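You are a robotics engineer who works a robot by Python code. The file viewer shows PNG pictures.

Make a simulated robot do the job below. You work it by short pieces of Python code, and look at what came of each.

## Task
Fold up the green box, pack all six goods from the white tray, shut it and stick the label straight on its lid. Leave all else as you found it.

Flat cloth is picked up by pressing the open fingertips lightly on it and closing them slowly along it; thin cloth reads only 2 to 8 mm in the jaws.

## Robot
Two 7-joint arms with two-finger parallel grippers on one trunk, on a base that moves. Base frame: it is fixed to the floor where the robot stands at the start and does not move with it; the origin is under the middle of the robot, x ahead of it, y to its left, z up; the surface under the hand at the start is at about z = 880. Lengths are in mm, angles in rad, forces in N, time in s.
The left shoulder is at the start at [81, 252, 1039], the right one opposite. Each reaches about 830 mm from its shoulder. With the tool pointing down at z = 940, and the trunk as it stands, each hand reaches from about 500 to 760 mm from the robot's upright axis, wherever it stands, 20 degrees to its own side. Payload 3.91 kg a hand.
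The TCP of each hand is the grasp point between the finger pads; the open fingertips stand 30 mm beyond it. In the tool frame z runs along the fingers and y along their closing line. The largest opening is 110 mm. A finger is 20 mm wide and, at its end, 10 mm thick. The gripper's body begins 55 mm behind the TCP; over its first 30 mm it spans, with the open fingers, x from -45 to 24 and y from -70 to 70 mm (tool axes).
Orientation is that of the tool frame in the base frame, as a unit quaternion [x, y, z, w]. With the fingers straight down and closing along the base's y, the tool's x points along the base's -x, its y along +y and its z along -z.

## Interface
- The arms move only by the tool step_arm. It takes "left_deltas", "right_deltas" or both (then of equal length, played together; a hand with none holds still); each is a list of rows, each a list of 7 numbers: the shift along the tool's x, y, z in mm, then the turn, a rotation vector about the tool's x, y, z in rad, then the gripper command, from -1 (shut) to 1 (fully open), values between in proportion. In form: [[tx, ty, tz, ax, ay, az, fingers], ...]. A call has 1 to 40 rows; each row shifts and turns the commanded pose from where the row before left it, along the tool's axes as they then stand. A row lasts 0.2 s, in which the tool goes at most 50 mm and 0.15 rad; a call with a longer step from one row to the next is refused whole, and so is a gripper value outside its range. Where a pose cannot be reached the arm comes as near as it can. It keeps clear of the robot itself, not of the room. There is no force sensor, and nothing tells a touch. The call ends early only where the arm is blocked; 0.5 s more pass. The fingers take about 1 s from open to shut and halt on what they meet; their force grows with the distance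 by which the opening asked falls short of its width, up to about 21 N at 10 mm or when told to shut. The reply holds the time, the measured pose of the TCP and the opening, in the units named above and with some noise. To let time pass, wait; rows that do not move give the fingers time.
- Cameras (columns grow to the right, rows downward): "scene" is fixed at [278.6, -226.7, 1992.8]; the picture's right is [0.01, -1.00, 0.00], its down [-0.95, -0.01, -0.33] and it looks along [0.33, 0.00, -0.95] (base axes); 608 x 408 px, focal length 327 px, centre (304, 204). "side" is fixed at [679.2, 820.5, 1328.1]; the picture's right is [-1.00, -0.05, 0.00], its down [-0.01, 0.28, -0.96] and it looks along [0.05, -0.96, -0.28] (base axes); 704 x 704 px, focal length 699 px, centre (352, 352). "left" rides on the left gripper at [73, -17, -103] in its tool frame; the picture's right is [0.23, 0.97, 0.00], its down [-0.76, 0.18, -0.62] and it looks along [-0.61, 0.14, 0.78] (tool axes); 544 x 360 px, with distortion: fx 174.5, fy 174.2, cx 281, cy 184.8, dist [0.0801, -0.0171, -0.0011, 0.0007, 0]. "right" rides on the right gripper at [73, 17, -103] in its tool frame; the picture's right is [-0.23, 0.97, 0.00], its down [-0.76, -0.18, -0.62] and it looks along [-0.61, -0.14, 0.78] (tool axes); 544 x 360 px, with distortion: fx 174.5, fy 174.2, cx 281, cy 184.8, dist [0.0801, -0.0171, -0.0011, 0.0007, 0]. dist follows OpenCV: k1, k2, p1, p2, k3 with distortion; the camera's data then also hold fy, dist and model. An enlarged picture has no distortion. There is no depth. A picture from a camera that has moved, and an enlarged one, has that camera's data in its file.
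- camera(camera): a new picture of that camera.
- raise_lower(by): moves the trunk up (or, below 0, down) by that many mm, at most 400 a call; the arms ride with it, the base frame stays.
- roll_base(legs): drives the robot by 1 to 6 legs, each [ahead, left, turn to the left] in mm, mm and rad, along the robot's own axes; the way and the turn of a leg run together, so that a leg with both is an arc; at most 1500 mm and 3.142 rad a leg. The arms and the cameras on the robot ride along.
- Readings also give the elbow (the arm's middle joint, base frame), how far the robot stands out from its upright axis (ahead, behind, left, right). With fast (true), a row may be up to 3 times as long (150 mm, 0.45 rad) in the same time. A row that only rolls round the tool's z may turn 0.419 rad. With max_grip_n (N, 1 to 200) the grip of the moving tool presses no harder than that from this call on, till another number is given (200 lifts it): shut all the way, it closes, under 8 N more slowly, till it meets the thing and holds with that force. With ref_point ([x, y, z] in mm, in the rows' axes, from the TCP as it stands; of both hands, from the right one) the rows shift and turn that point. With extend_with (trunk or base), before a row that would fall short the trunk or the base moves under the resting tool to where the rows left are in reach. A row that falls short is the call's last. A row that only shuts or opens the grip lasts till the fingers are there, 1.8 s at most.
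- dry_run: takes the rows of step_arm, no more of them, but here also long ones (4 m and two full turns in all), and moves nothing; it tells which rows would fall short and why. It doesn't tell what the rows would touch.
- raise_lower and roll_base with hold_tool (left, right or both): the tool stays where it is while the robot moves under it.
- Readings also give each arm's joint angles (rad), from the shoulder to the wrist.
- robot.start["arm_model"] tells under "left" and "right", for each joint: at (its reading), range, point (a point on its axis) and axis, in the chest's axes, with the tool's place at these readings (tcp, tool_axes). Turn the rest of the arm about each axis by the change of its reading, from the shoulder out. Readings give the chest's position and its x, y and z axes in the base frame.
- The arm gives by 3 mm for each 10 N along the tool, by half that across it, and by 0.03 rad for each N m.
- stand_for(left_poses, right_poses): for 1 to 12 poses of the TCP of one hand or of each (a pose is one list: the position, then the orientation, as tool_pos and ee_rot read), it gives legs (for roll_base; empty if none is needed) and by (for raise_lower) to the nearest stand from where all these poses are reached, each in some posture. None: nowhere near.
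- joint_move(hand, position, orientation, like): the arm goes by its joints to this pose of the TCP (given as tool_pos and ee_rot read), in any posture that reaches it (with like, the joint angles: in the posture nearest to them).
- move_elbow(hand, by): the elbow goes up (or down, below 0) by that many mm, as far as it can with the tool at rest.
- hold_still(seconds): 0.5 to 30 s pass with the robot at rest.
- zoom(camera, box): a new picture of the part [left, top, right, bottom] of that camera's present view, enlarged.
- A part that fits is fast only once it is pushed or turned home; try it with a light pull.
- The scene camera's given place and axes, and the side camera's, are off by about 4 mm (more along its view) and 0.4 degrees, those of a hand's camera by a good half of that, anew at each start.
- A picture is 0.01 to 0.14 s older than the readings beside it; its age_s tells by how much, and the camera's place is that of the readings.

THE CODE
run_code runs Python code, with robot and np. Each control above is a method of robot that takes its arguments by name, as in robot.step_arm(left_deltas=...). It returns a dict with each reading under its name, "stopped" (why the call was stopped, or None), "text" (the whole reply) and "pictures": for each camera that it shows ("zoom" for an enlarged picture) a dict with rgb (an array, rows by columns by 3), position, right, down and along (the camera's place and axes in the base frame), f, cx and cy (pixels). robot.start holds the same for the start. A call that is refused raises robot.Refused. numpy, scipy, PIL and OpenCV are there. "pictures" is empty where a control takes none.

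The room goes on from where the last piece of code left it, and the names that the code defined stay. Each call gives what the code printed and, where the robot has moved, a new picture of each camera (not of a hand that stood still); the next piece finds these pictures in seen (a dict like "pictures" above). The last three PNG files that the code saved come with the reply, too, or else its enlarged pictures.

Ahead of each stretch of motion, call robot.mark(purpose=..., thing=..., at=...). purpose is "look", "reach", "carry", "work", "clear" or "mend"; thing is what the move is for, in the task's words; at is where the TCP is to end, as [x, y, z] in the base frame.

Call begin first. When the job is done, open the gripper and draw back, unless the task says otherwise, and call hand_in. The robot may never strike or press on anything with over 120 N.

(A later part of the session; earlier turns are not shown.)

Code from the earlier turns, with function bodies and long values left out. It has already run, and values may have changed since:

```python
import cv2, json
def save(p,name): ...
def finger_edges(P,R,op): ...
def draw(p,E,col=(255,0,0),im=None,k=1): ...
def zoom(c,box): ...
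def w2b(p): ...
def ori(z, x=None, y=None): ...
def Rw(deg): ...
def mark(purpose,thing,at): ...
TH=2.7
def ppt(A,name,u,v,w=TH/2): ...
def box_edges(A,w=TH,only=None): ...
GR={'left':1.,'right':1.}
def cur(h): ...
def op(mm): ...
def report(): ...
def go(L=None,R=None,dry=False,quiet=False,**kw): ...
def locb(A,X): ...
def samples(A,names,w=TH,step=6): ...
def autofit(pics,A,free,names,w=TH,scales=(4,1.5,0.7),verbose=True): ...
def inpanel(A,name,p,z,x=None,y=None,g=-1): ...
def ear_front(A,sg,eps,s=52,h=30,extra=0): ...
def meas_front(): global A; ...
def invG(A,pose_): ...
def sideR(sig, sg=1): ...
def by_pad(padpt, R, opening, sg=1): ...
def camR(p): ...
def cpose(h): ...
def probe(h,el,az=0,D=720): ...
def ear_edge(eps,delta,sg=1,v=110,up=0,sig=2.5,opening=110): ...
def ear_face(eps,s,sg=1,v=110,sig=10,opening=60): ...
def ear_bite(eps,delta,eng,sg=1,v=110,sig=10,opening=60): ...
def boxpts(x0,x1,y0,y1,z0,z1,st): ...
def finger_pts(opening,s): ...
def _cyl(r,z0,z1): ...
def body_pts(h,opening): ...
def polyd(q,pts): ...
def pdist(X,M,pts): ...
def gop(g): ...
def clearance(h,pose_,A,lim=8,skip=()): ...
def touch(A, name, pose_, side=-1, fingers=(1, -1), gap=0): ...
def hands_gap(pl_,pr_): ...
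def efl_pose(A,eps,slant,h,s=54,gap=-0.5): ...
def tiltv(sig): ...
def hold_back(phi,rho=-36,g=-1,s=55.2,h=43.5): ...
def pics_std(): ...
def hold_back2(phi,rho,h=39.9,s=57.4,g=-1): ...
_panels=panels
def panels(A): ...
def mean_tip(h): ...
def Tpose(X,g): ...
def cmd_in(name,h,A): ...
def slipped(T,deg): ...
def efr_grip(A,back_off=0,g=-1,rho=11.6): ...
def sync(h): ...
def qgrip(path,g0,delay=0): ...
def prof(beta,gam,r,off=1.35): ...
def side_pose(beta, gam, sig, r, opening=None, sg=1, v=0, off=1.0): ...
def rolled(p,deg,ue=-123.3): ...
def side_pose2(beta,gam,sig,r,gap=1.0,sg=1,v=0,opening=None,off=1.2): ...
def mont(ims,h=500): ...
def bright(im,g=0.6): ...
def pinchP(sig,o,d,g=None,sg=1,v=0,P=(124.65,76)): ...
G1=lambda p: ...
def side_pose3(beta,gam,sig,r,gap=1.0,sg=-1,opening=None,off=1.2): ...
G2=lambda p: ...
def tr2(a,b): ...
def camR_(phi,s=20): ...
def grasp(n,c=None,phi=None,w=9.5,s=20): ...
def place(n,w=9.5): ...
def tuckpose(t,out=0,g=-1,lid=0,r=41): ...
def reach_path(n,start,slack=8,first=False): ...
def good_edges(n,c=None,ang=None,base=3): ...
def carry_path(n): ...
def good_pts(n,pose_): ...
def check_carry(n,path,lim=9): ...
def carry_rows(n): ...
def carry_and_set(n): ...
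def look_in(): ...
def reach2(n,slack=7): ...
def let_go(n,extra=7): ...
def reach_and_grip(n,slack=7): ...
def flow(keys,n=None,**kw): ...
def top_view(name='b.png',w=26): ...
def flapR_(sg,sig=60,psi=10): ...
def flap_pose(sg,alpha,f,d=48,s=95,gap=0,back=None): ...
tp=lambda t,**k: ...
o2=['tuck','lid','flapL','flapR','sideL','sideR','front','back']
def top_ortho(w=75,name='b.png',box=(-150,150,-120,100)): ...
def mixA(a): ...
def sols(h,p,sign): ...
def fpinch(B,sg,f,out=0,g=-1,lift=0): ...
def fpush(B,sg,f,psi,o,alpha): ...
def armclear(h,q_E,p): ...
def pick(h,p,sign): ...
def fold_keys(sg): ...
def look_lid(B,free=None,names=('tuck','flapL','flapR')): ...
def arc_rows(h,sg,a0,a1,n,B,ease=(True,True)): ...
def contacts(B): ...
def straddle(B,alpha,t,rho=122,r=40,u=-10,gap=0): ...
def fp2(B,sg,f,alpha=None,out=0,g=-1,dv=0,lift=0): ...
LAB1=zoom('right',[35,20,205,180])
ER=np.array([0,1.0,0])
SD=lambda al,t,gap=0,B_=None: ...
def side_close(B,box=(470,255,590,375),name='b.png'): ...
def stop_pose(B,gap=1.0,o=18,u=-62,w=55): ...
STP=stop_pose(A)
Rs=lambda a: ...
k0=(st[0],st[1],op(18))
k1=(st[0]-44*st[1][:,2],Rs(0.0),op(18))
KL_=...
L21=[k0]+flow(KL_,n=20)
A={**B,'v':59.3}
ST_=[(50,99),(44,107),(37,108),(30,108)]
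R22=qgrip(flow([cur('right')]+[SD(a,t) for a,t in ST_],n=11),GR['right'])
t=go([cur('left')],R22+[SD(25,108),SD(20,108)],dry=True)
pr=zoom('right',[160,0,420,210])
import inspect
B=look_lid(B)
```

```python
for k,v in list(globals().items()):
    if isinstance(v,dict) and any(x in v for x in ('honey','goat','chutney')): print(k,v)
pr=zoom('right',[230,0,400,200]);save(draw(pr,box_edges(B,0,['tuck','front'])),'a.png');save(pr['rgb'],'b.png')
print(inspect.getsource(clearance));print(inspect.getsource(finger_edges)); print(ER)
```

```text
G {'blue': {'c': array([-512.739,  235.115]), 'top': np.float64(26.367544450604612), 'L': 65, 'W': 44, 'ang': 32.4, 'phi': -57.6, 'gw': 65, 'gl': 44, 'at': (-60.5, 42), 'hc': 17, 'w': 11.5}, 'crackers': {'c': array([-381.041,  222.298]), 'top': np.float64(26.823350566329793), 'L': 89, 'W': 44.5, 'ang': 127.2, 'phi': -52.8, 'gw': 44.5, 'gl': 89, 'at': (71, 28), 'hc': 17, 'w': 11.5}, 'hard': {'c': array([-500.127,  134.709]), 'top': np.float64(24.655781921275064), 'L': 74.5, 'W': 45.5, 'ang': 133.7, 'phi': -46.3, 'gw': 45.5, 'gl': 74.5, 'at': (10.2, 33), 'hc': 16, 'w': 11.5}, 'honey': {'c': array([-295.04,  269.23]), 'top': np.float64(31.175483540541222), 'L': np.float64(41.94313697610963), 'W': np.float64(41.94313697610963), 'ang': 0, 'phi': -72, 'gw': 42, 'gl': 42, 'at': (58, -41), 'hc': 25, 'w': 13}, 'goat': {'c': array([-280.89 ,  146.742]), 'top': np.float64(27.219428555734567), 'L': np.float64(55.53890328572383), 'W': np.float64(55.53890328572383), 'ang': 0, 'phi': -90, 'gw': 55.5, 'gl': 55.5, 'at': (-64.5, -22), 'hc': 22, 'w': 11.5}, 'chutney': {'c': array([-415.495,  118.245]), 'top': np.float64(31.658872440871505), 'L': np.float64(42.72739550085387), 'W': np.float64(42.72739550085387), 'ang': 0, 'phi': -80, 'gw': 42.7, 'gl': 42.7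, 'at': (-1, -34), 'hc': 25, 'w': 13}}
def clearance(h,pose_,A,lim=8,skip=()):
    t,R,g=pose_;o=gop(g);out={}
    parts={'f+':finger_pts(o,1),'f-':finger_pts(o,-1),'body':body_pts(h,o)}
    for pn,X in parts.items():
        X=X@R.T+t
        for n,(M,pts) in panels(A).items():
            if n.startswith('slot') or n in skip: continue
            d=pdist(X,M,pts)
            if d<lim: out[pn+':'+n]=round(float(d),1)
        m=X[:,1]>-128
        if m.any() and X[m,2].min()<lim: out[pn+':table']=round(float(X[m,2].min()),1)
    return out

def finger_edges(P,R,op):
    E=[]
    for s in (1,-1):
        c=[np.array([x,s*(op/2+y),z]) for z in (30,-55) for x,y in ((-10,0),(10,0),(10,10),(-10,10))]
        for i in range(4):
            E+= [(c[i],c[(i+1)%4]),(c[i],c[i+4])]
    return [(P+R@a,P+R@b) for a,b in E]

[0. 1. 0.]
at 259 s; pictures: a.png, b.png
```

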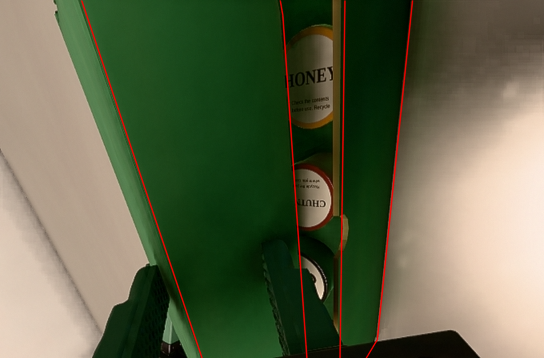

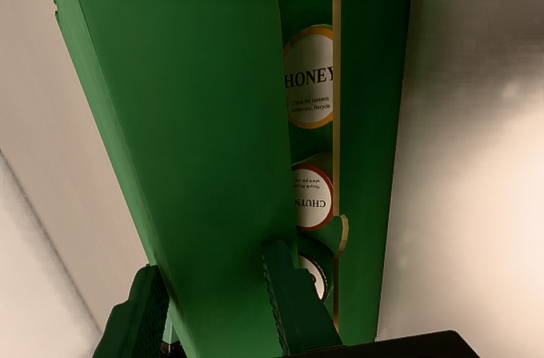

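```python
def RP(alpha,tilt,o,rho=128,u=5,gap=0,B_=None):
    Bb={**(A if B_ is None else B_)};Bb['lid']=180-Bb['back']-alpha
    P1=ppt(Bb,'lid',u,152+rho,-gap)+ER
    Y=Rw(Bb['yaw']);t=np.radians(tilt)
    z=Y@np.array([0,np.sin(t),-np.cos(t)]);y=Y@np.array([0,np.cos(t),np.sin(t)])
    return P1-y*o/2,ori(z,x=Y@[1,0,0]),op(o)
for al,t in ((30,108),(25,108),(22,106),(21,103)):
    p=SD(al,t);print(al,p[0].round(1),round(np.degrees(np.arctan2(p[1][1,2],-p[1][2,2])),1),round(gop(p[2]),1),clearance('right',p,{**B,'lid':180-B['back']-al,'tuck':t},lim=14))
keys=[(22,44,46),(17,32,58),(12,22,68),(6,15,72),(0,10,72)]
for al,tl,o in keys:
    p=RP(al,tl,o);print(al,p[0].round(1),clearance('right',p,{**B,'lid':180-B['back']-al,'tuck':95},lim=14))
P=flow([cur('right'),SD(25,108),SD(21.5,108)])
P2=flow([SD(21.5,108)]+[RP(*k) for k in keys[1:]])
t=go([cur('left')],P+P2,dry=True)
```

```text
30 [  6.4  18.2 125.4] 39.7 43.5 {'f+:tuck': -1.2, 'f-:lid': 0.6, 'f-:tuck': 10.6}
25 [  6.5  14.3 114.2] 44.7 43.5 {'f+:tuck': -1.2, 'f-:lid': 0.5, 'f-:tuck': 10.5}
22 [  6.5  11.6 107.3] 46.1 44.3 {'f+:front': 13.6, 'f+:tuck': -1.2, 'f-:lid': 0.4, 'f-:tuck': 11.1}
21 [  6.6  10.  105.2] 44.9 45.6 {'f+:front': 10.3, 'f+:tuck': -1.2, 'f-:lid': 0.4, 'f-:tuck': 12.1}
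22 [  6.6  10.4 107.3] {'f+:front': 12.3, 'f+:tuck': -1.2, 'f-:lid': 0.4, 'f-:tuck': 12.2}
17 [ 6.8 -1.4 97.5] {'f+:front': 8.8, 'f+:tuck': 12.6, 'f-:lid': 0.3}
12 [  6.9 -11.3  89.3] {'f-:lid': 0.2}
6 [  7.  -16.8  79.5] {'f-:lid': 0.1}
0 [  7.1 -18.3  69.2] {'f-:lid': -0.0}
left 11 rows, max 0.0 0.0
right 11 rows, max 12.6 0.107
every row is in reach
at 259 s; pictures: scene, side
```

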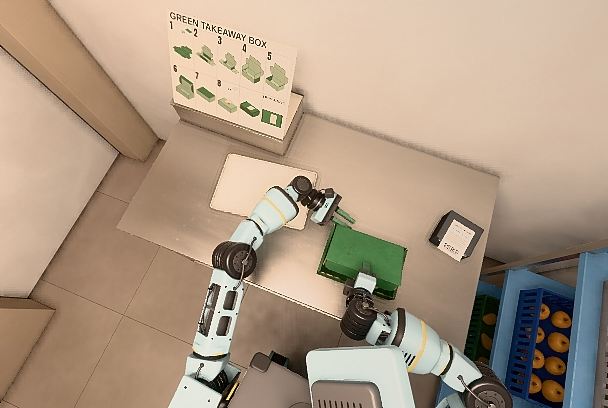

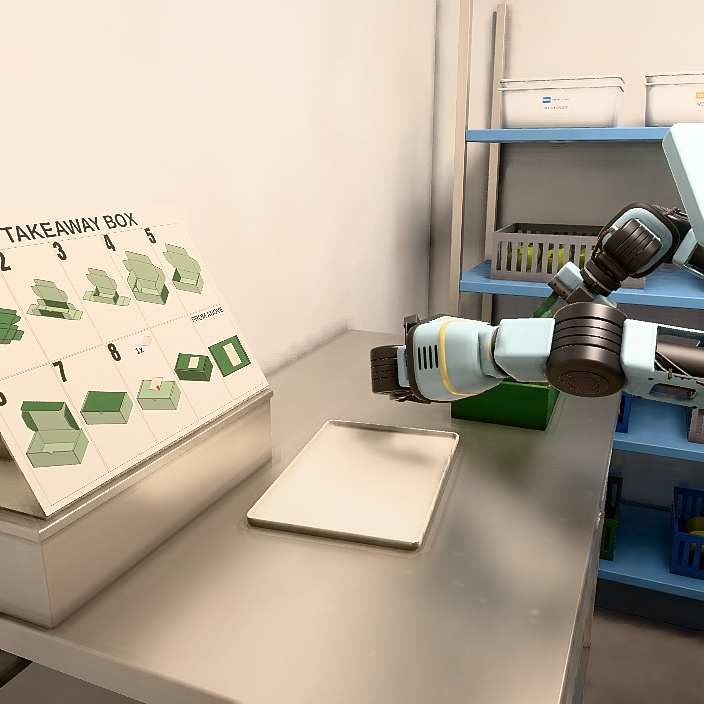

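```python
p=SD(21.5,108);mark('work','lid of the green box (tuck in behind the front wall)',p[0]-30*p[1][:,2])
P=flow([cur('right'),SD(25,108),SD(21.5,108)],n=6)
r=go([cur('left')],P)
B={**B,'lid':180-B['back']-21.5}
B=look_lid(B,['lid','tuck'],names=('lid','tuck'));print(B)
pr=zoom('right',[230,0,400,200]);save(np.concatenate([draw(pr,box_edges(B,0,['tuck','front'])),pr['rgb']],1),'b.png')
```

```text
["left joints allow a turn about the tool's z of: [4.363, -1.745]", "right joints allow a turn about the tool's z of: [3.316, -3.316]"]
left tip [-64.5 163.5  47. ] err [-1.2 -0.3  0.4] rot err [0.001 0.003 0.002] open 17.4 q [ 2.37  0.32 -2.4   0.79 -2.71 -1.29  1.31] elbow [-344.  -92.  206.]
right tip [  4.5  12.5 105.3] err [-2.1  0.4 -0.8] rot err [ 0.002  0.001 -0.002] open 45.7 q [ 2.53  0.32 -1.63  2.06  1.07 -1.52  0.11] elbow [ 312. -164.  275.]
{'lid': 74.0, 'tuck': 106.8} inliers 0.35
{'u': 0.7, 'v': 59.07846791454648, 'yaw': 1.1899418600454976, 'front': 89.5, 'efR': 90, 'ebR': 90, 'efL': 90, 'ebL': 90, 'back': 85.47013316428892, 'lid': 74.03857341968434, 'tuck': 106.774056499718, 'liftL': 0, 'sideL': 90, 'sideR': 90, 'inR': 180, 'inL': 180, 'flapL': 89, 'flapR': 89}
at 261 s; pictures: scene, right, side, a.png, c.png, b.png
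```

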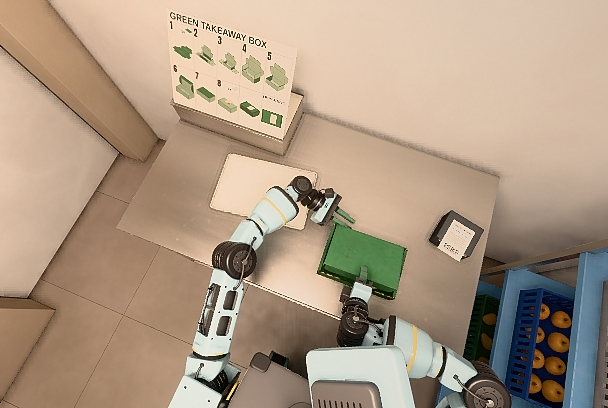

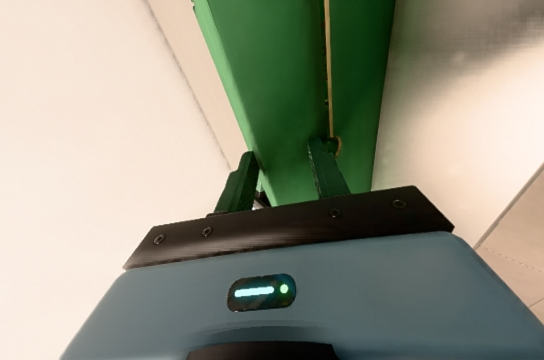

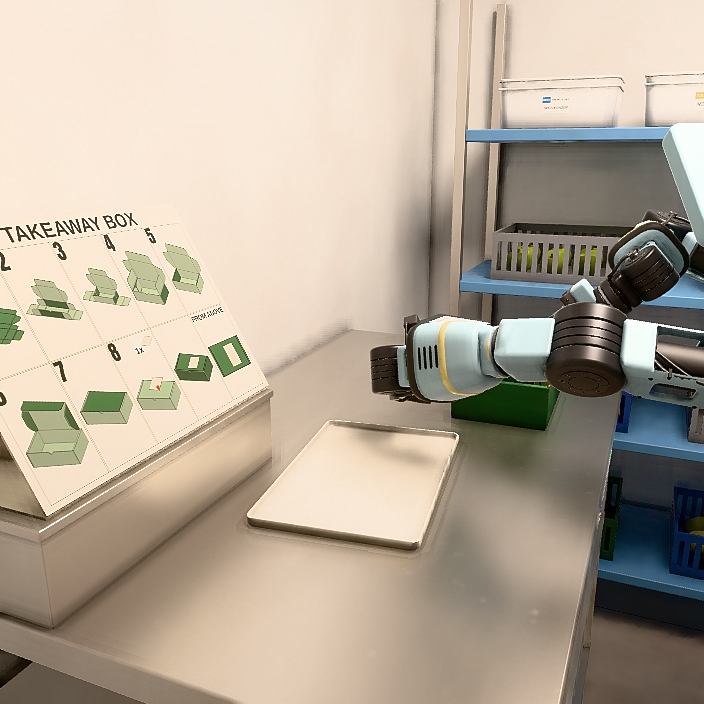

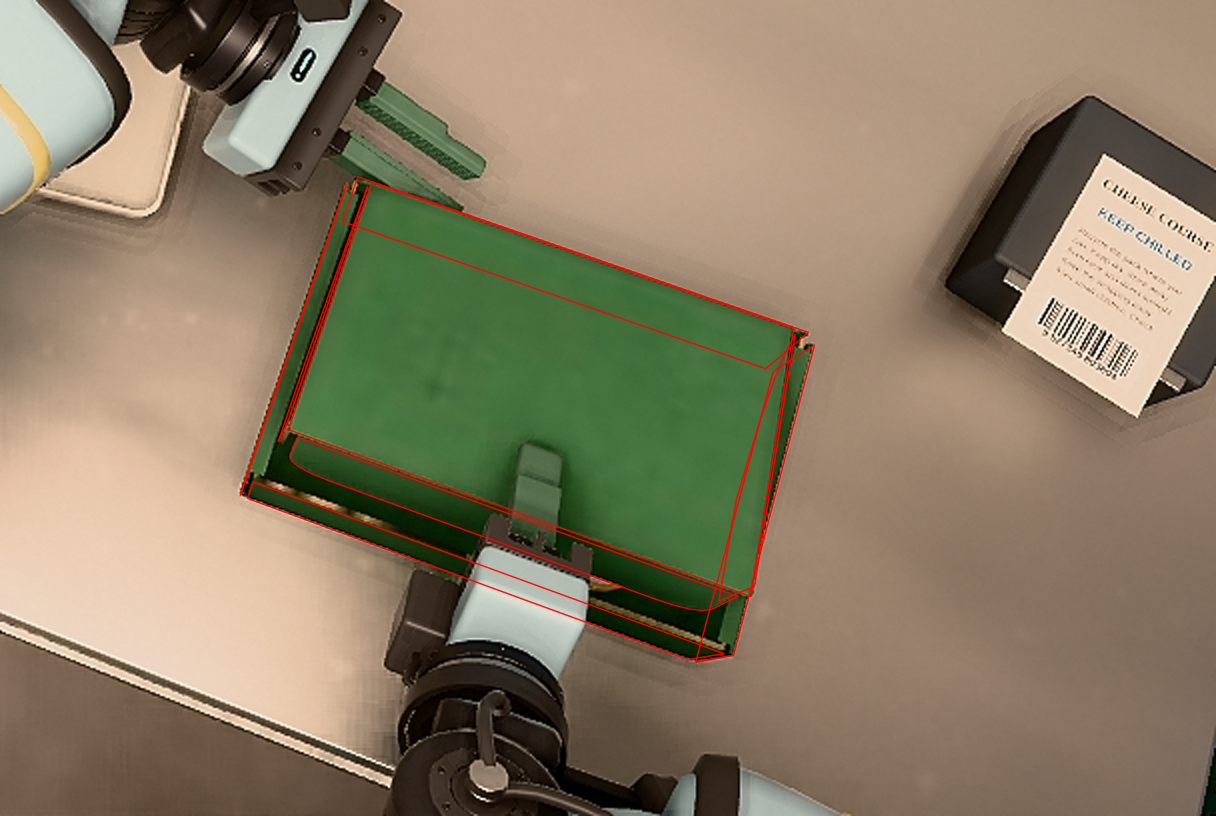

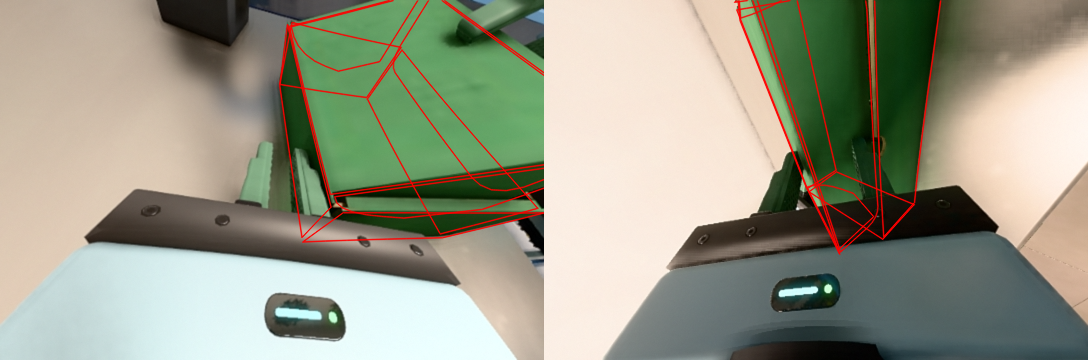

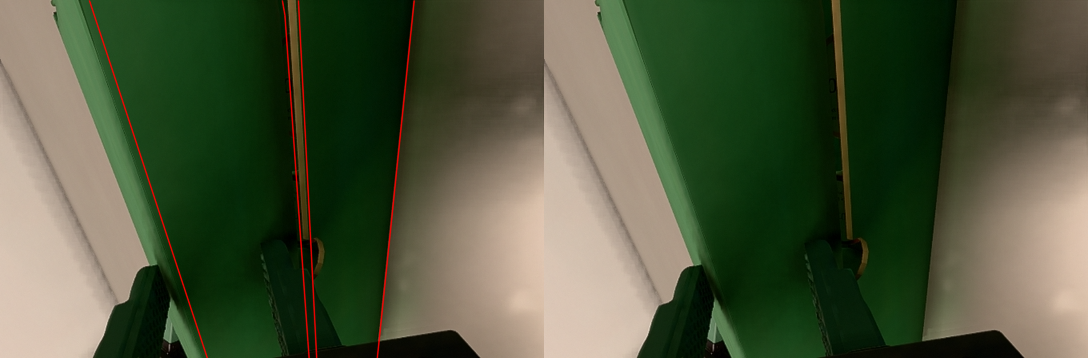

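```python
keys=[(17,32,54),(12,22,54),(6,14,54),(0,9,54)]
for al,tl,o in keys:
    p=RP(al,tl,o);print(al,p[0].round(1),clearance('right',p,{**B,'lid':180-B['back']-al,'tuck':93},lim=14))
pe=RP(0,9,54);pe=(pe[0]+[0,0,-3],pe[1],pe[2])
P=flow([cur('right')]+[RP(*k) for k in keys[:-1]]+[pe],n=11)
P=[(p[0],p[1],op(54)) for p in P]
t=go([cur('left')],P,dry=True)
if 'every row' in t:
    mark('work','lid of the green box (press shut)',pe[0]-30*pe[1][:,2])
    r=go([cur('left')],P)
    B={**B,'lid':180-B['back'],'tuck':90}
    B=look_lid(B);print(mean_tip('right'))
    pr=zoom('right',[230,0,400,200]);save(np.concatenate([draw(pr,box_edges(B,0,['tuck','front'])),pr['rgb']],1),'b.png')
```

```text
17 [ 6.7  0.3 98.5] {'f+:front': 8.8, 'f+:tuck': 8.4, 'f-:lid': 0.3}
12 [ 6.8 -4.8 91.9] {'f+:front': 11.0, 'f-:lid': 0.2}
6 [ 6.9 -8.2 82.3] {'f+:front': 12.6, 'f-:lid': 0.1}
0 [ 6.9 -9.5 71.2] {'f-:lid': -0.0}
left 11 rows, max 0.0 0.0
right 11 rows, max 8.2 0.074
every row is in reach
["left joints allow a turn about the tool's z of: [4.363, -1.745]", "right joints allow a turn about the tool's z of: [3.316, -2.618]"]
left tip [-64.3 163.6  46.8] err [-1.  -0.2  0.2] rot err [0.001 0.003 0.002] open 17.5 q [ 2.38  0.32 -2.4   0.79 -2.71 -1.29  1.31] elbow [-346.  -93.  208.]
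right tip [ 5.9 -8.6 67. ] err [-1.   0.9 -1.2] rot err [ 0.009 -0.004  0.001] open 53.7 q [ 2.42  0.25 -1.51  1.64  1.68 -1.63 -0.28] elbow [ 294. -150.  246.]
(array([ 6.441, -8.701, 67.436]), array([[ 1.   ,  0.018,  0.002],
       [ 0.017, -0.986,  0.166],
       [ 0.005, -0.165, -0.986]]))
at 263 s; pictures: scene, right, side, a.png, c.png, b.png
```

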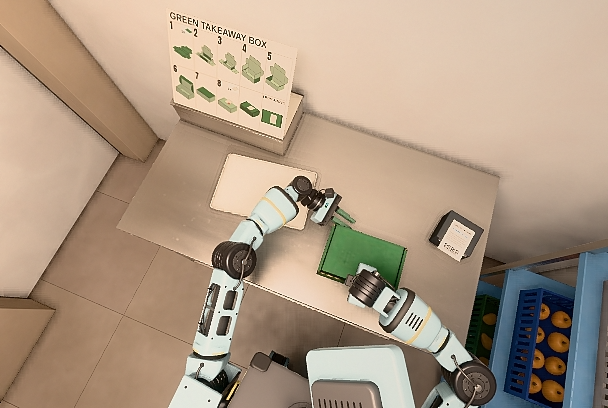

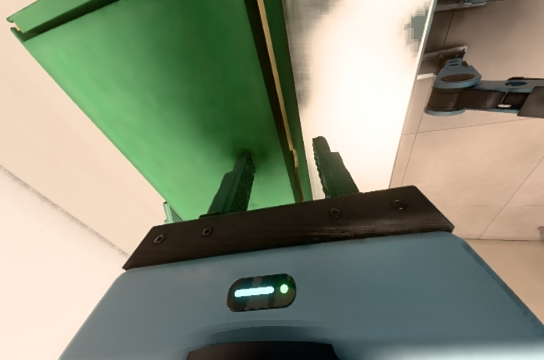

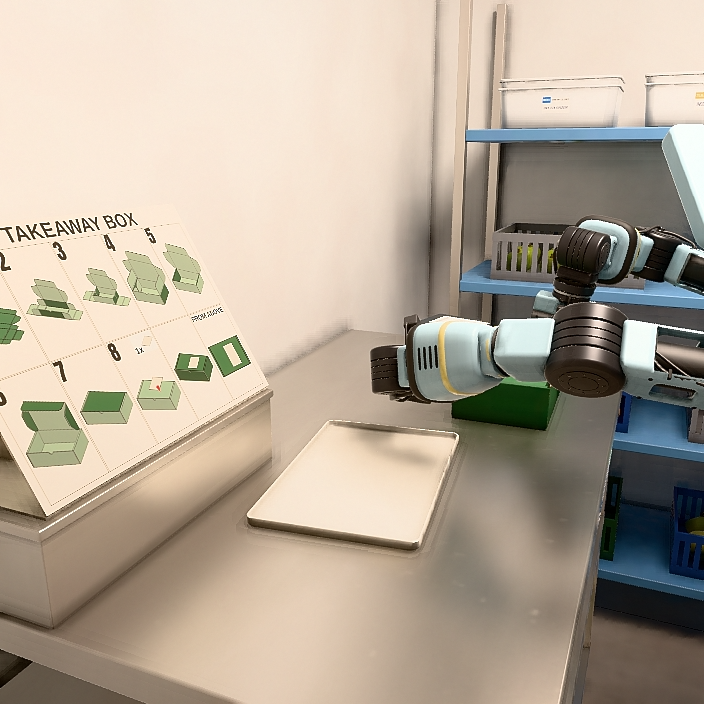

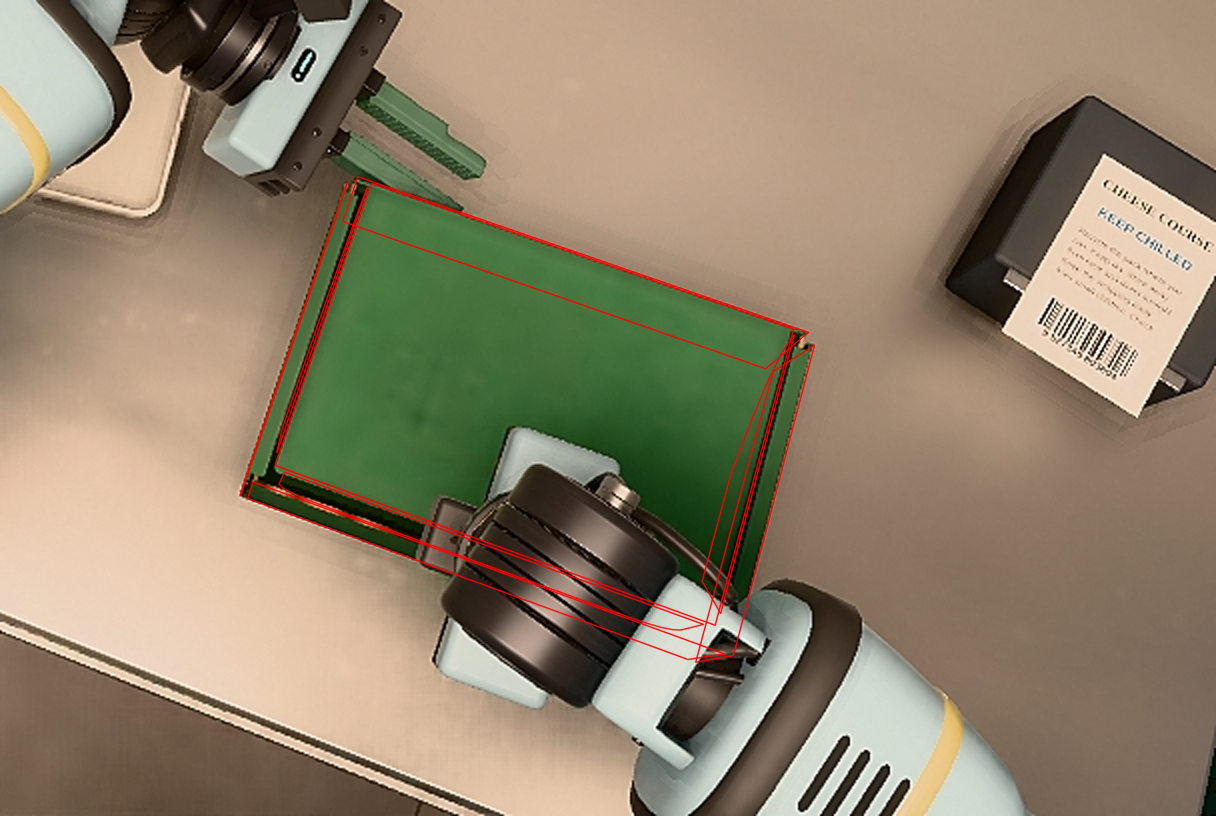

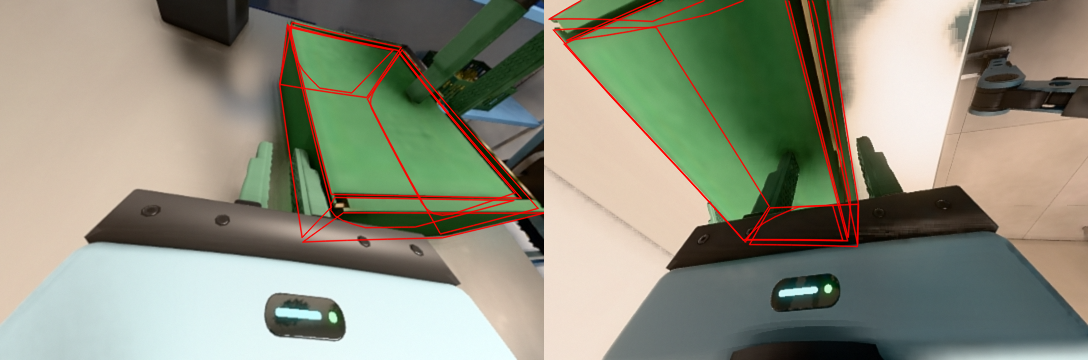

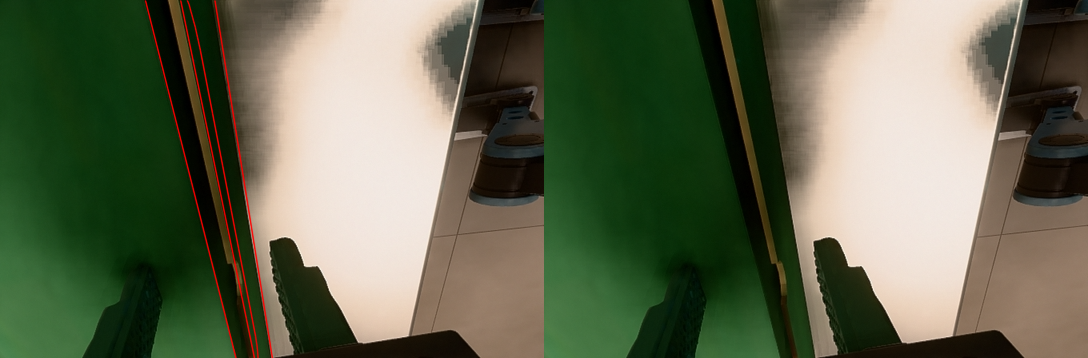

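```python
pl=zoom('left',[270,0,544,240]);save(draw(pl,[],k=2),'a.png')
pr=zoom('right',[0,0,340,230]);save(draw(pr,[],k=2),'b.png')
ps=zoom('side',[440,360,580,440]);save(ps['rgb'],'c.png')
for n,(M,p) in panels(B).items():
    if n in ('flapL','flapR','tuck','lid','inL','inR','ebL','ebR'):
        X=np.c_[np.array(p),np.zeros(len(p)),np.ones(len(p))]@M.T;print(n,X[:,:3].min(0).round(1),X[:,:3].max(0).round(1))
```

```text
lid [-113.7  -13.    75.5] [114.8 146.2  75.5]
tuck [-105.3  -14.2    7.1] [109.7  -9.8  74.1]
ebL [-122.9   61.8    4.6] [-121.2  141.1   73. ]
flapL [-115.2   -6.5   10.9] [-112.   139.    74.1]
inL [-117.3  -19.8    1.6] [-114.1  133.1   75.6]
ebR [120.8  66.9   4.6] [122.4 146.2  73. ]
flapR [113.   -1.8  10.9] [116.7 143.7  74.1]
inR [115.5 -15.    1.6] [118.7 138.   75.6]
at 263 s; pictures: a.png, b.png, c.png
```

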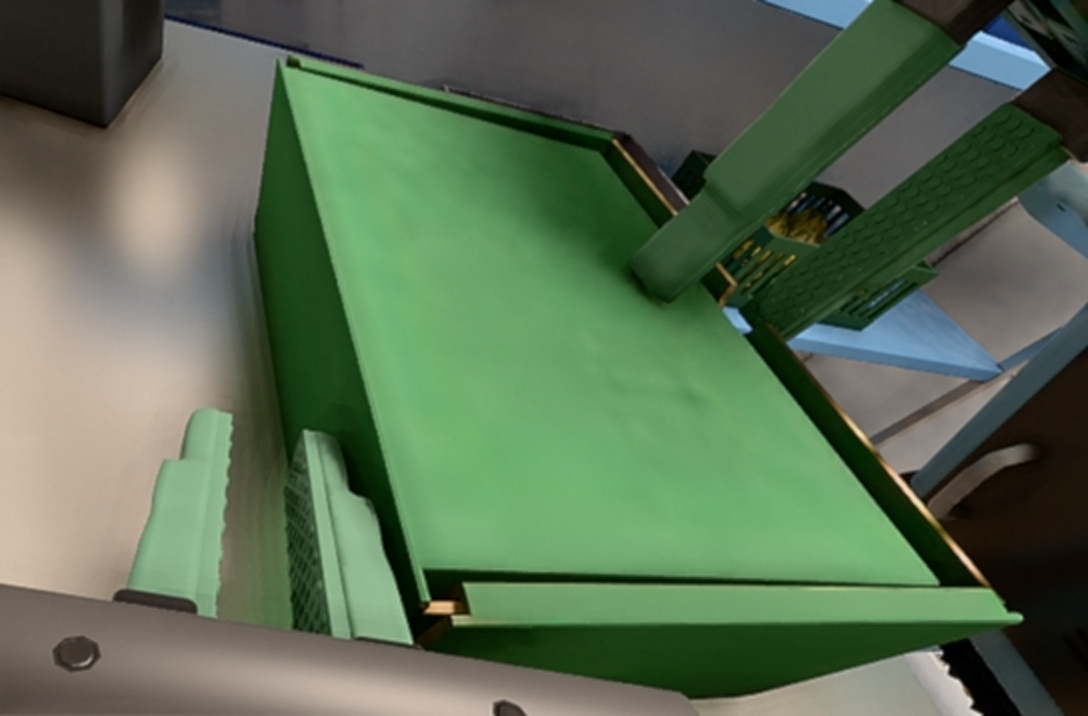

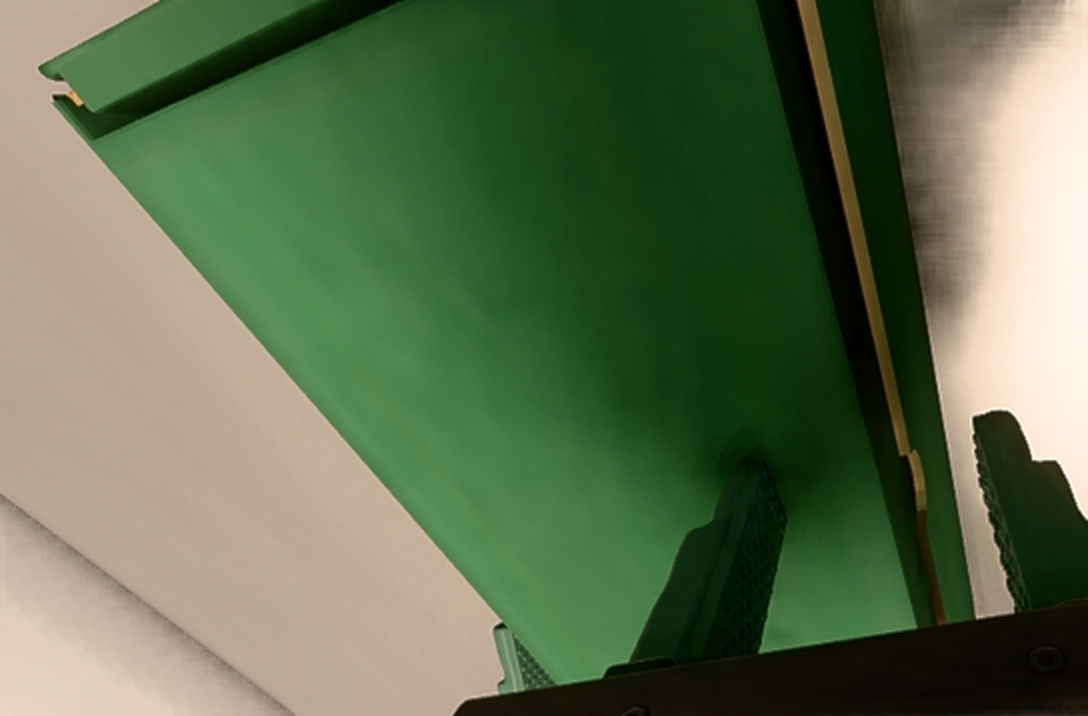

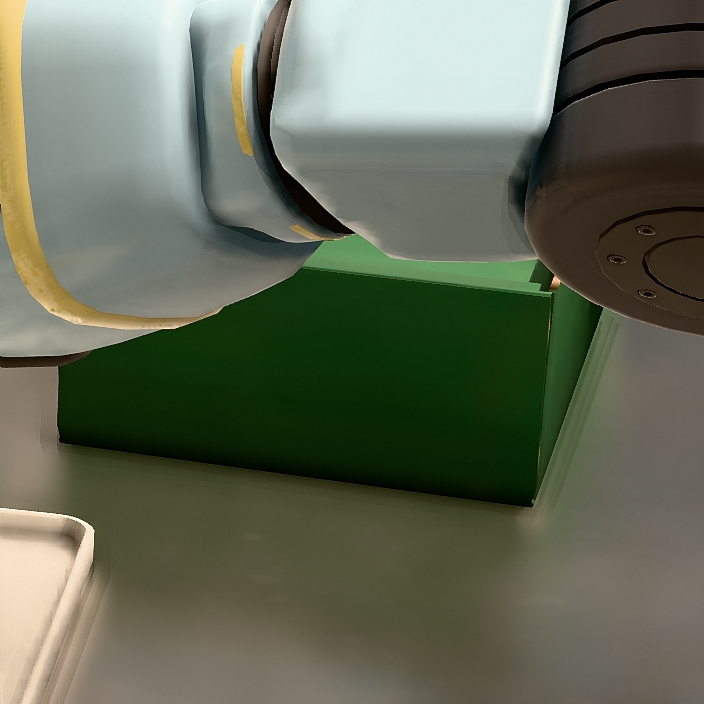

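```python
c=cur('right');pe=(c[0]+[0,0,-5],c[1],c[2])
mark('work','lid of the green box (press home)',pe[0]-30*pe[1][:,2])
r=go([cur('left')],flow([c,pe],n=3))
m=mean_tip('right');print(m[0],m[0]-pe[0])
pl=zoom('left',[270,0,544,240]);save(draw(pl,[],k=2),'a.png')
print(clearance('left',cur('left'),B,lim=20))
```

```text
["left joints allow a turn about the tool's z of: [4.363, -1.745]", "right joints allow a turn about the tool's z of: [3.316, -2.618]"]
left tip [-64.3 163.2  47.1] err [-1.  -0.6  0.5] rot err [0.001 0.003 0.002] open 17.3 q [ 2.38  0.32 -2.4   0.79 -2.71 -1.29  1.31] elbow [-346.  -93.  208.]
right tip [ 5.5 -9.3 67.7] err [-1.4  0.2  4.5] rot err [ 0.011  0.002 -0.002] open 53.2 q [ 2.42  0.25 -1.51  1.64  1.67 -1.63 -0.28] elbow [ 294. -149.  244.]
[ 6.609 -8.701 66.993] [-0.307  0.804  3.745]
{'f+:back': 2.3, 'f+:lid': 5.5, 'f+:ebL': 8.7, 'f+:flapL': 9.7, 'f+:sideL': 13.5, 'f+:spL': 16.5, 'f+:inL': 16.3}
at 264 s; pictures: scene, side, a.png
```

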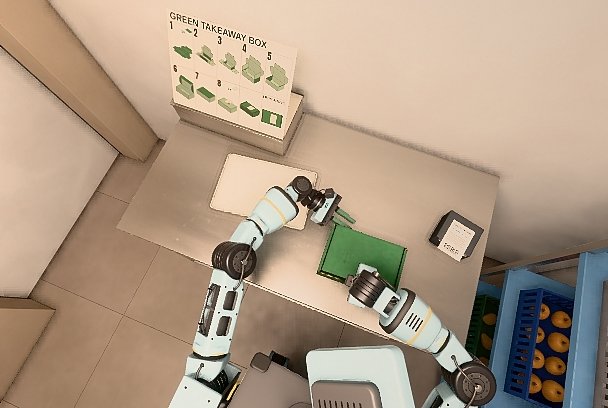

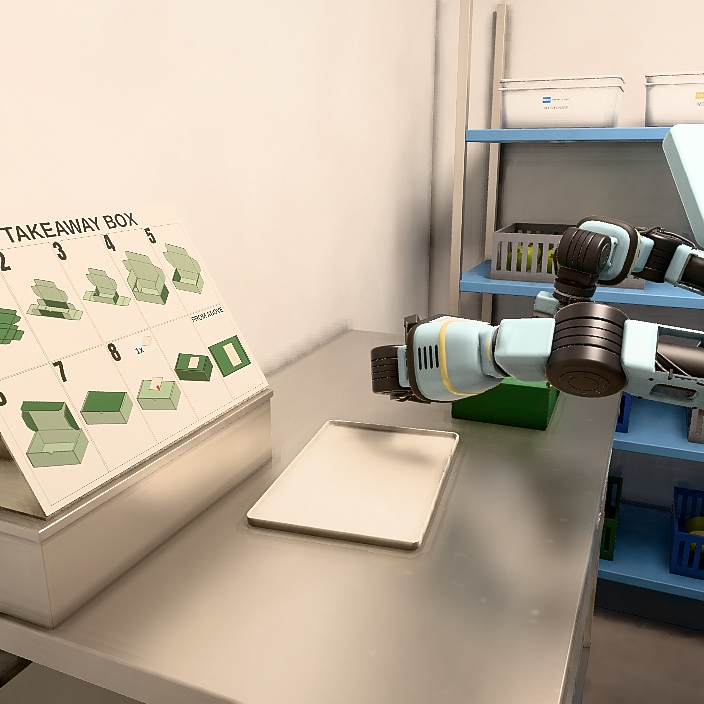

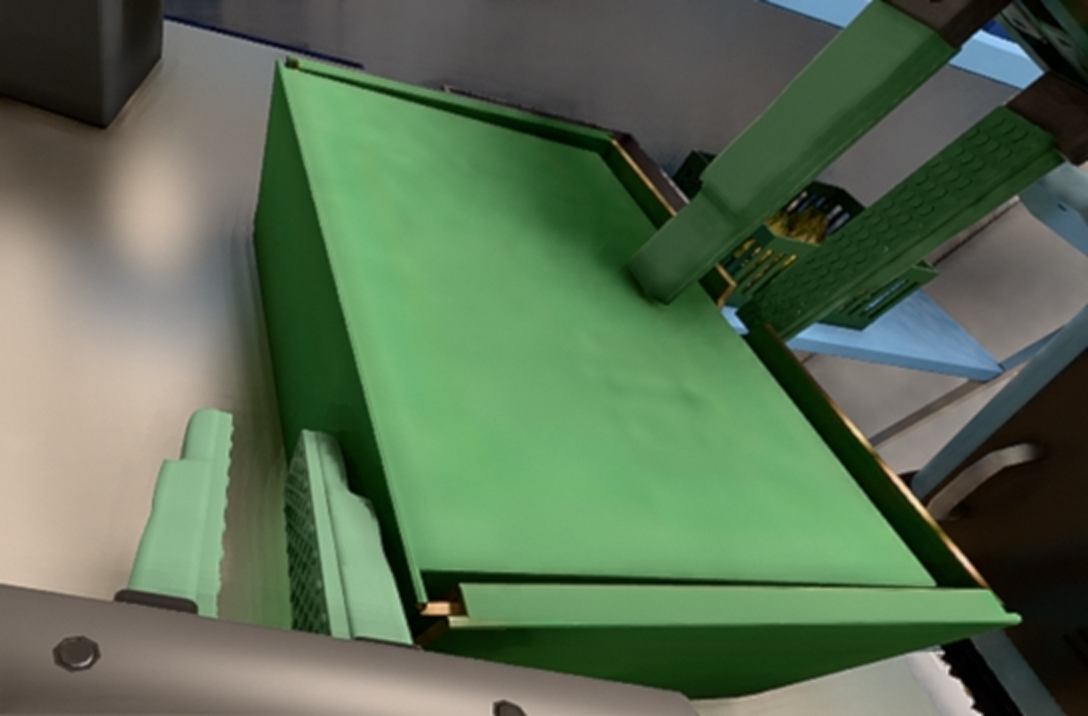

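```python
c=cur('right');pe=(c[0]+[0,-7,0],c[1],c[2]);l=cur('left');le=(l[0]+[0,-7,0],l[1],l[2])
mark('work','lid and back wall of the green box (square up)',pe[0]-30*pe[1][:,2])
r=go(flow([l,le],n=4),flow([c,pe],n=4))
m=mean_tip('right');print(m[0],m[0]-pe[0])
pl=zoom('left',[270,0,544,240]);save(draw(pl,[],k=2),'c.png')
pr=zoom('right',[0,0,340,230]);save(draw(pr,[],k=2),'b.png')
B={**B,'back':90,'lid':91.5}
ps=zoom('scene',[295,195,455,325]);save(draw(ps,box_edges(B,0,only=o2),k=2),'a.png')
```

```text
["left joints allow a turn about the tool's z of: [4.363, -1.745]", "right joints allow a turn about the tool's z of: [3.491, -2.618]"]
left tip [-64.2 156.8  46.8] err [-0.9 -0.   0.2] rot err [0.001 0.003 0.002] open 17.0 q [ 2.4   0.34 -2.4   0.86 -2.71 -1.25  1.29] elbow [-349.  -93.  214.]
right tip [  5.9 -14.2  66.4] err [-1.   2.3  3.1] rot err [ 0.021  0.002 -0.001] open 54.8 q [ 2.43  0.26 -1.52  1.67  1.67 -1.61 -0.26] elbow [ 300. -149.  247.]
[  6.842 -13.965  66.885] [-0.074  2.54   3.637]
at 265 s; pictures: scene, right, left, side, c.png, b.png, a.png
```

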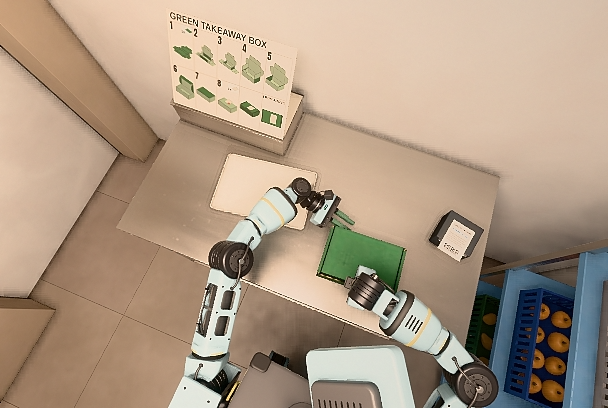

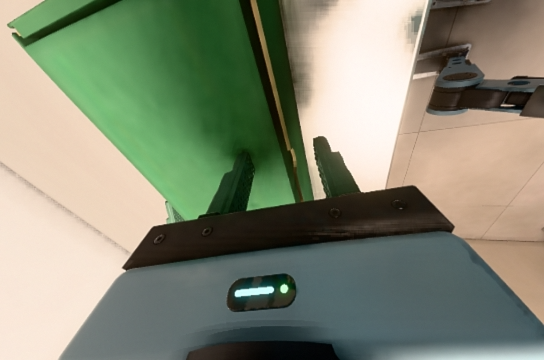

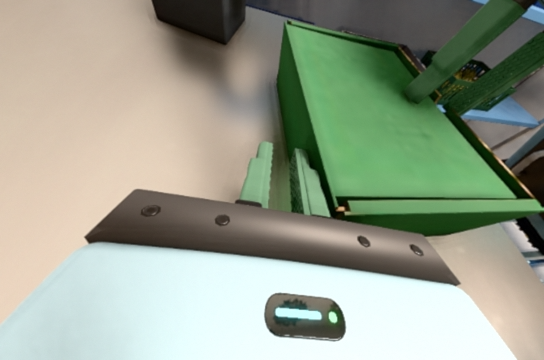

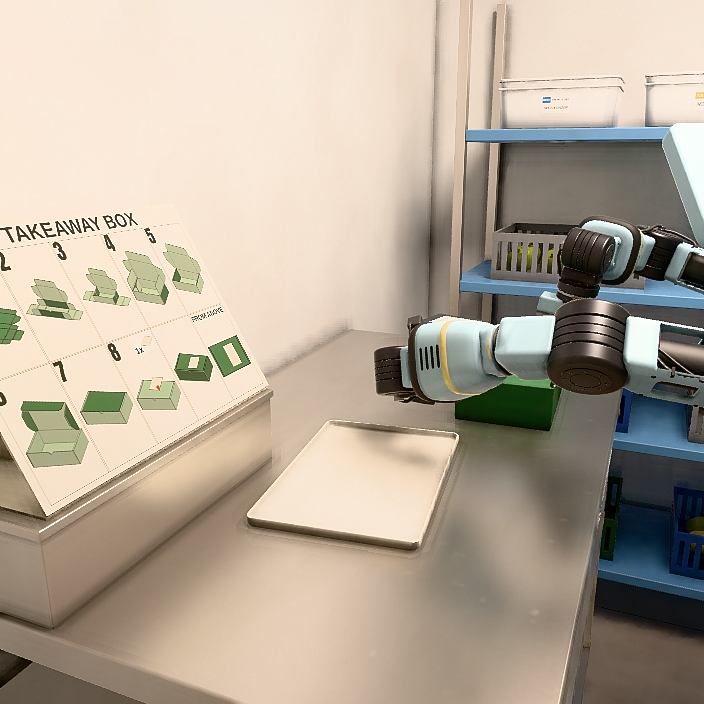

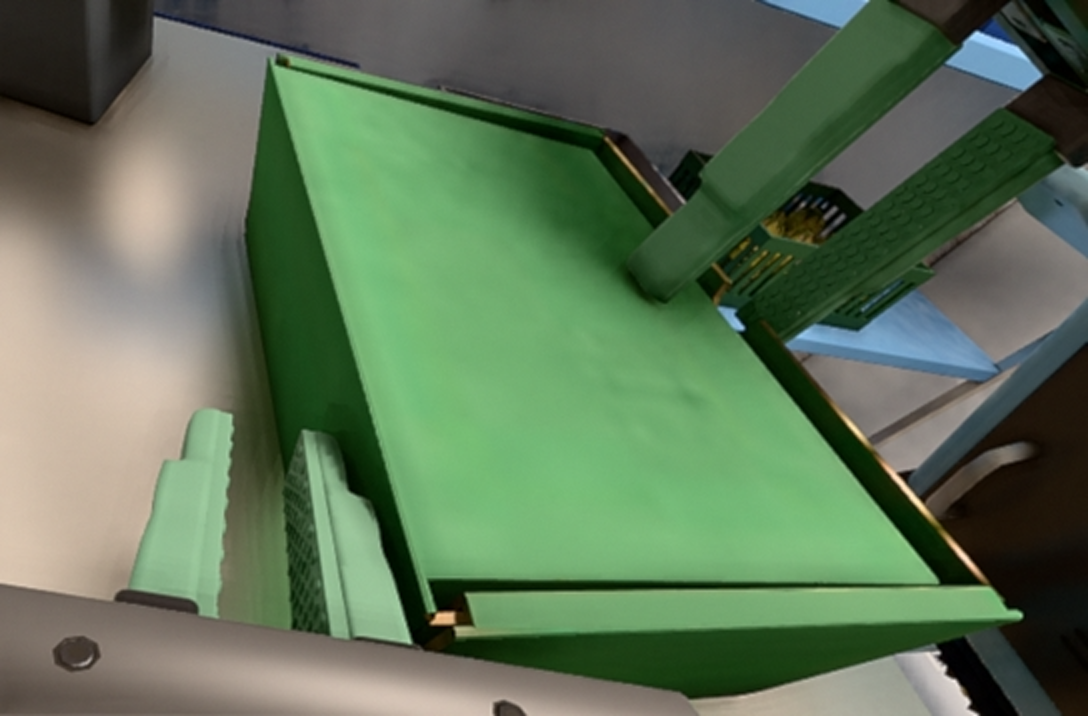

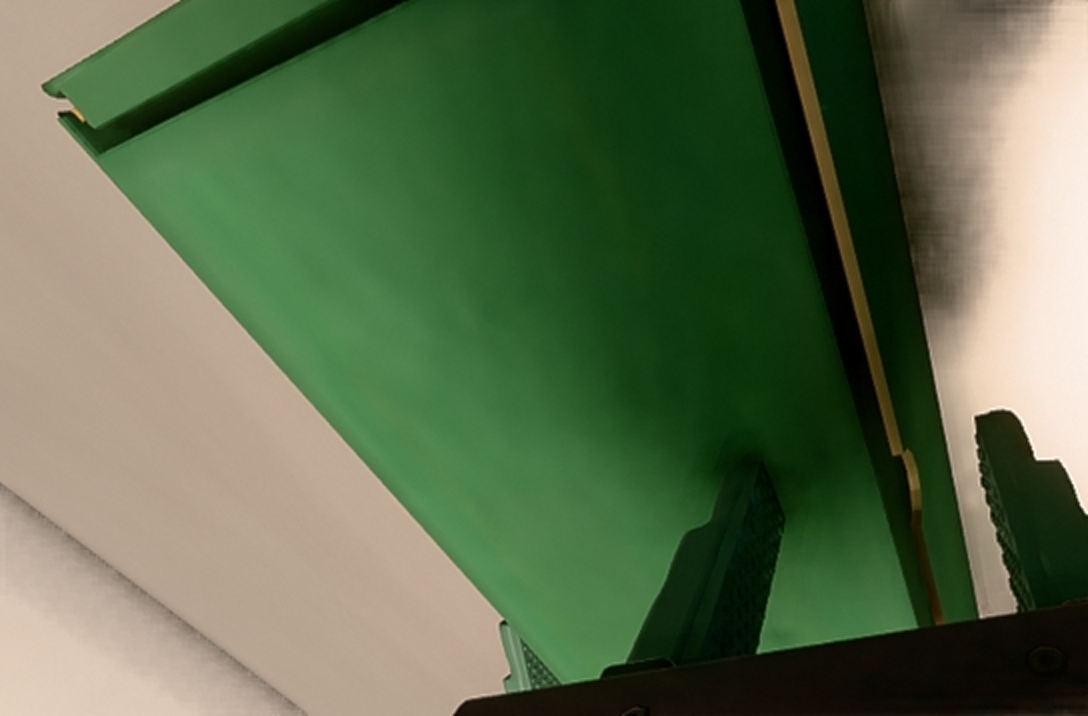

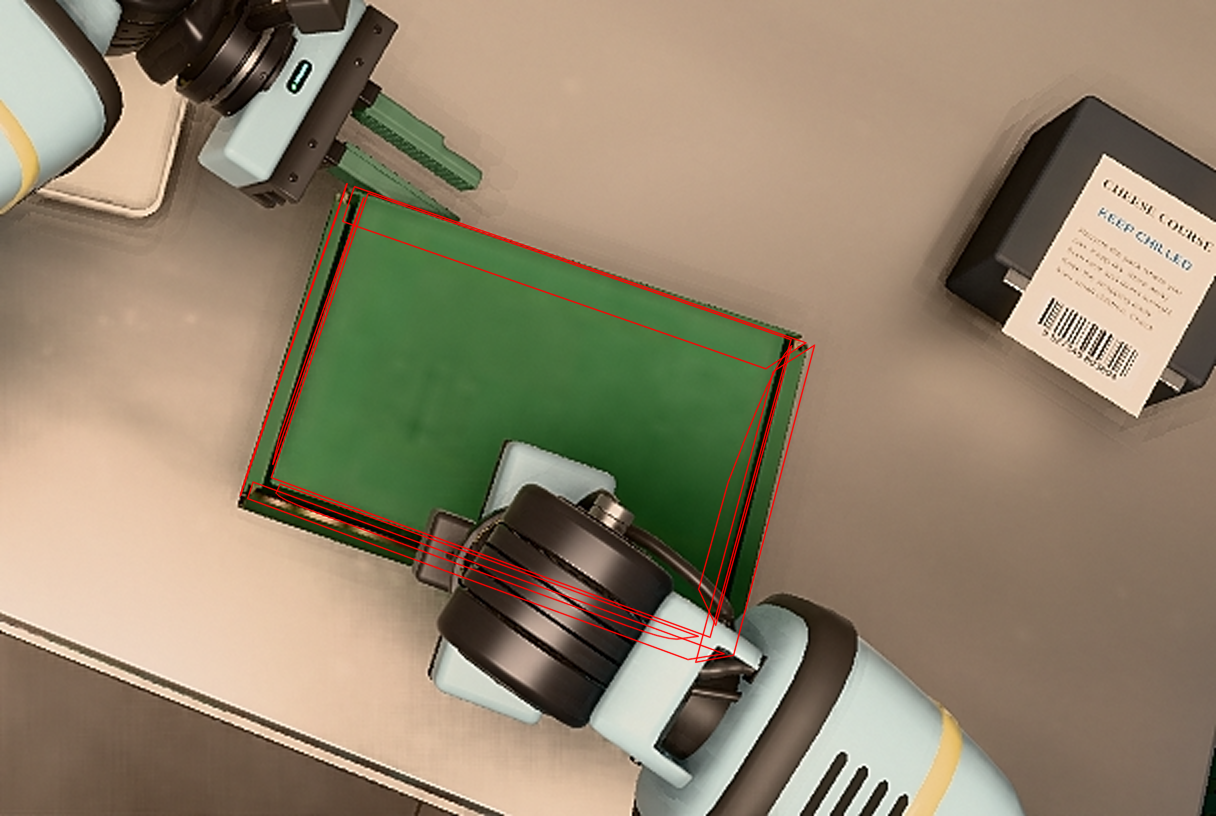

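```python
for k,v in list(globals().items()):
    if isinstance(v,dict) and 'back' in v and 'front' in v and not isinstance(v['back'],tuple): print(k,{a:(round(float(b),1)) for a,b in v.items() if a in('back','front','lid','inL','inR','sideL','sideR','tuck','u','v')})
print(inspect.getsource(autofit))
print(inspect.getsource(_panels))
ps=zoom('scene',[310,212,415,305])
B={**B,'back':85.5,'lid':96,'v':55}
B=autofit([ps],B,['u','v','yaw'],['front','back','lid','sideL','sideR'],w=0.5,scales=(3,1.5,0.7))
save(draw(ps,box_edges(B,0,only=o2),k=2),'a.png')
```

```text
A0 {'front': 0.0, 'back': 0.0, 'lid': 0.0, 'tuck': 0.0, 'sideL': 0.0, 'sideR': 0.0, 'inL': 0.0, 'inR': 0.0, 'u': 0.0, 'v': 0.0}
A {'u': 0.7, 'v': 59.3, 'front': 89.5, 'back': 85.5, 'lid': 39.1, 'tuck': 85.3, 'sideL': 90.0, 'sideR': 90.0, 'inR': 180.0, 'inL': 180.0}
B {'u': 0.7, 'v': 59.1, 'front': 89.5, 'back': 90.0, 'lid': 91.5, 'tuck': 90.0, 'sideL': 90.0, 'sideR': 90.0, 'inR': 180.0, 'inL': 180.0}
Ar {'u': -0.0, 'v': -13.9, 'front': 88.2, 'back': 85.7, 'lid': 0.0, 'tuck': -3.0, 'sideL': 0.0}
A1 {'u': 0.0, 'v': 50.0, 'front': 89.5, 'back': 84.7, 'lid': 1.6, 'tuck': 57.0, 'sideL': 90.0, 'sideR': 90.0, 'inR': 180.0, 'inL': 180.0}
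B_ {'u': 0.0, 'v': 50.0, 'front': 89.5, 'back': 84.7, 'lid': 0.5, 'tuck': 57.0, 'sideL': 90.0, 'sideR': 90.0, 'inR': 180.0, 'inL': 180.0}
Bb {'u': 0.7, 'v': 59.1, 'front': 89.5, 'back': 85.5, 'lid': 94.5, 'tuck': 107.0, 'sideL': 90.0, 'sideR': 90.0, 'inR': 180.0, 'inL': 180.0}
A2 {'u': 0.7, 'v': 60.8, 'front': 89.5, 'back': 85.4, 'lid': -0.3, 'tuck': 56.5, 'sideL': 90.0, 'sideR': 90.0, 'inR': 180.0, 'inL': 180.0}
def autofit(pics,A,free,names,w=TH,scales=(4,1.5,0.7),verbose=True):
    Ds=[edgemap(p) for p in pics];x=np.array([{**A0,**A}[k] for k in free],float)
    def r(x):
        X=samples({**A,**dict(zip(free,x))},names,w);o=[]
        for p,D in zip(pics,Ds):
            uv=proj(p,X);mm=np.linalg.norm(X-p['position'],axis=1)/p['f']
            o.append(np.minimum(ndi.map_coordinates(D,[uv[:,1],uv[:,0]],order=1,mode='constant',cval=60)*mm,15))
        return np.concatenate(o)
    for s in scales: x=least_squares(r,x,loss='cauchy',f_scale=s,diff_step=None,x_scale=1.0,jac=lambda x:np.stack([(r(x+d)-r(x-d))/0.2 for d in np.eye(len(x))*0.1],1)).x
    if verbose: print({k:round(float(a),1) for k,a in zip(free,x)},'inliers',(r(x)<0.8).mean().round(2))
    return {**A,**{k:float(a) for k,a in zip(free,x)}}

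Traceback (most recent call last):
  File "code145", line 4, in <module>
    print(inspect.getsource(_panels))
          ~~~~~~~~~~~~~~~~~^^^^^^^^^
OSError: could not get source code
at 265 s; pictures: none, as the robot has not moved
```

```python
ps=zoom('scene',[310,212,415,305])
B={**B,'back':85.5,'lid':96,'v':55}
B=autofit([ps],B,['u','v','yaw'],['front','back','lid','sideL','sideR'],w=0.5,scales=(3,1.5,0.7))
LS=zoom('scene',[415,205,500,265]);save(draw(LS,[],k=2),'a.png')
save(draw(LAB1,[],k=2),'b.png');print(w2b(np.array(LAB1['position'])),LAB1['f'])
pc=zoom('side',[110,290,270,420]);save(pc['rgb'],'c.png')
```

```text
{'u': -0.4, 'v': 54.7, 'yaw': 2.4} inliers 0.45
[220.465  -5.123 245.042] 414.0
at 265 s; pictures: a.png, b.png, c.png
```

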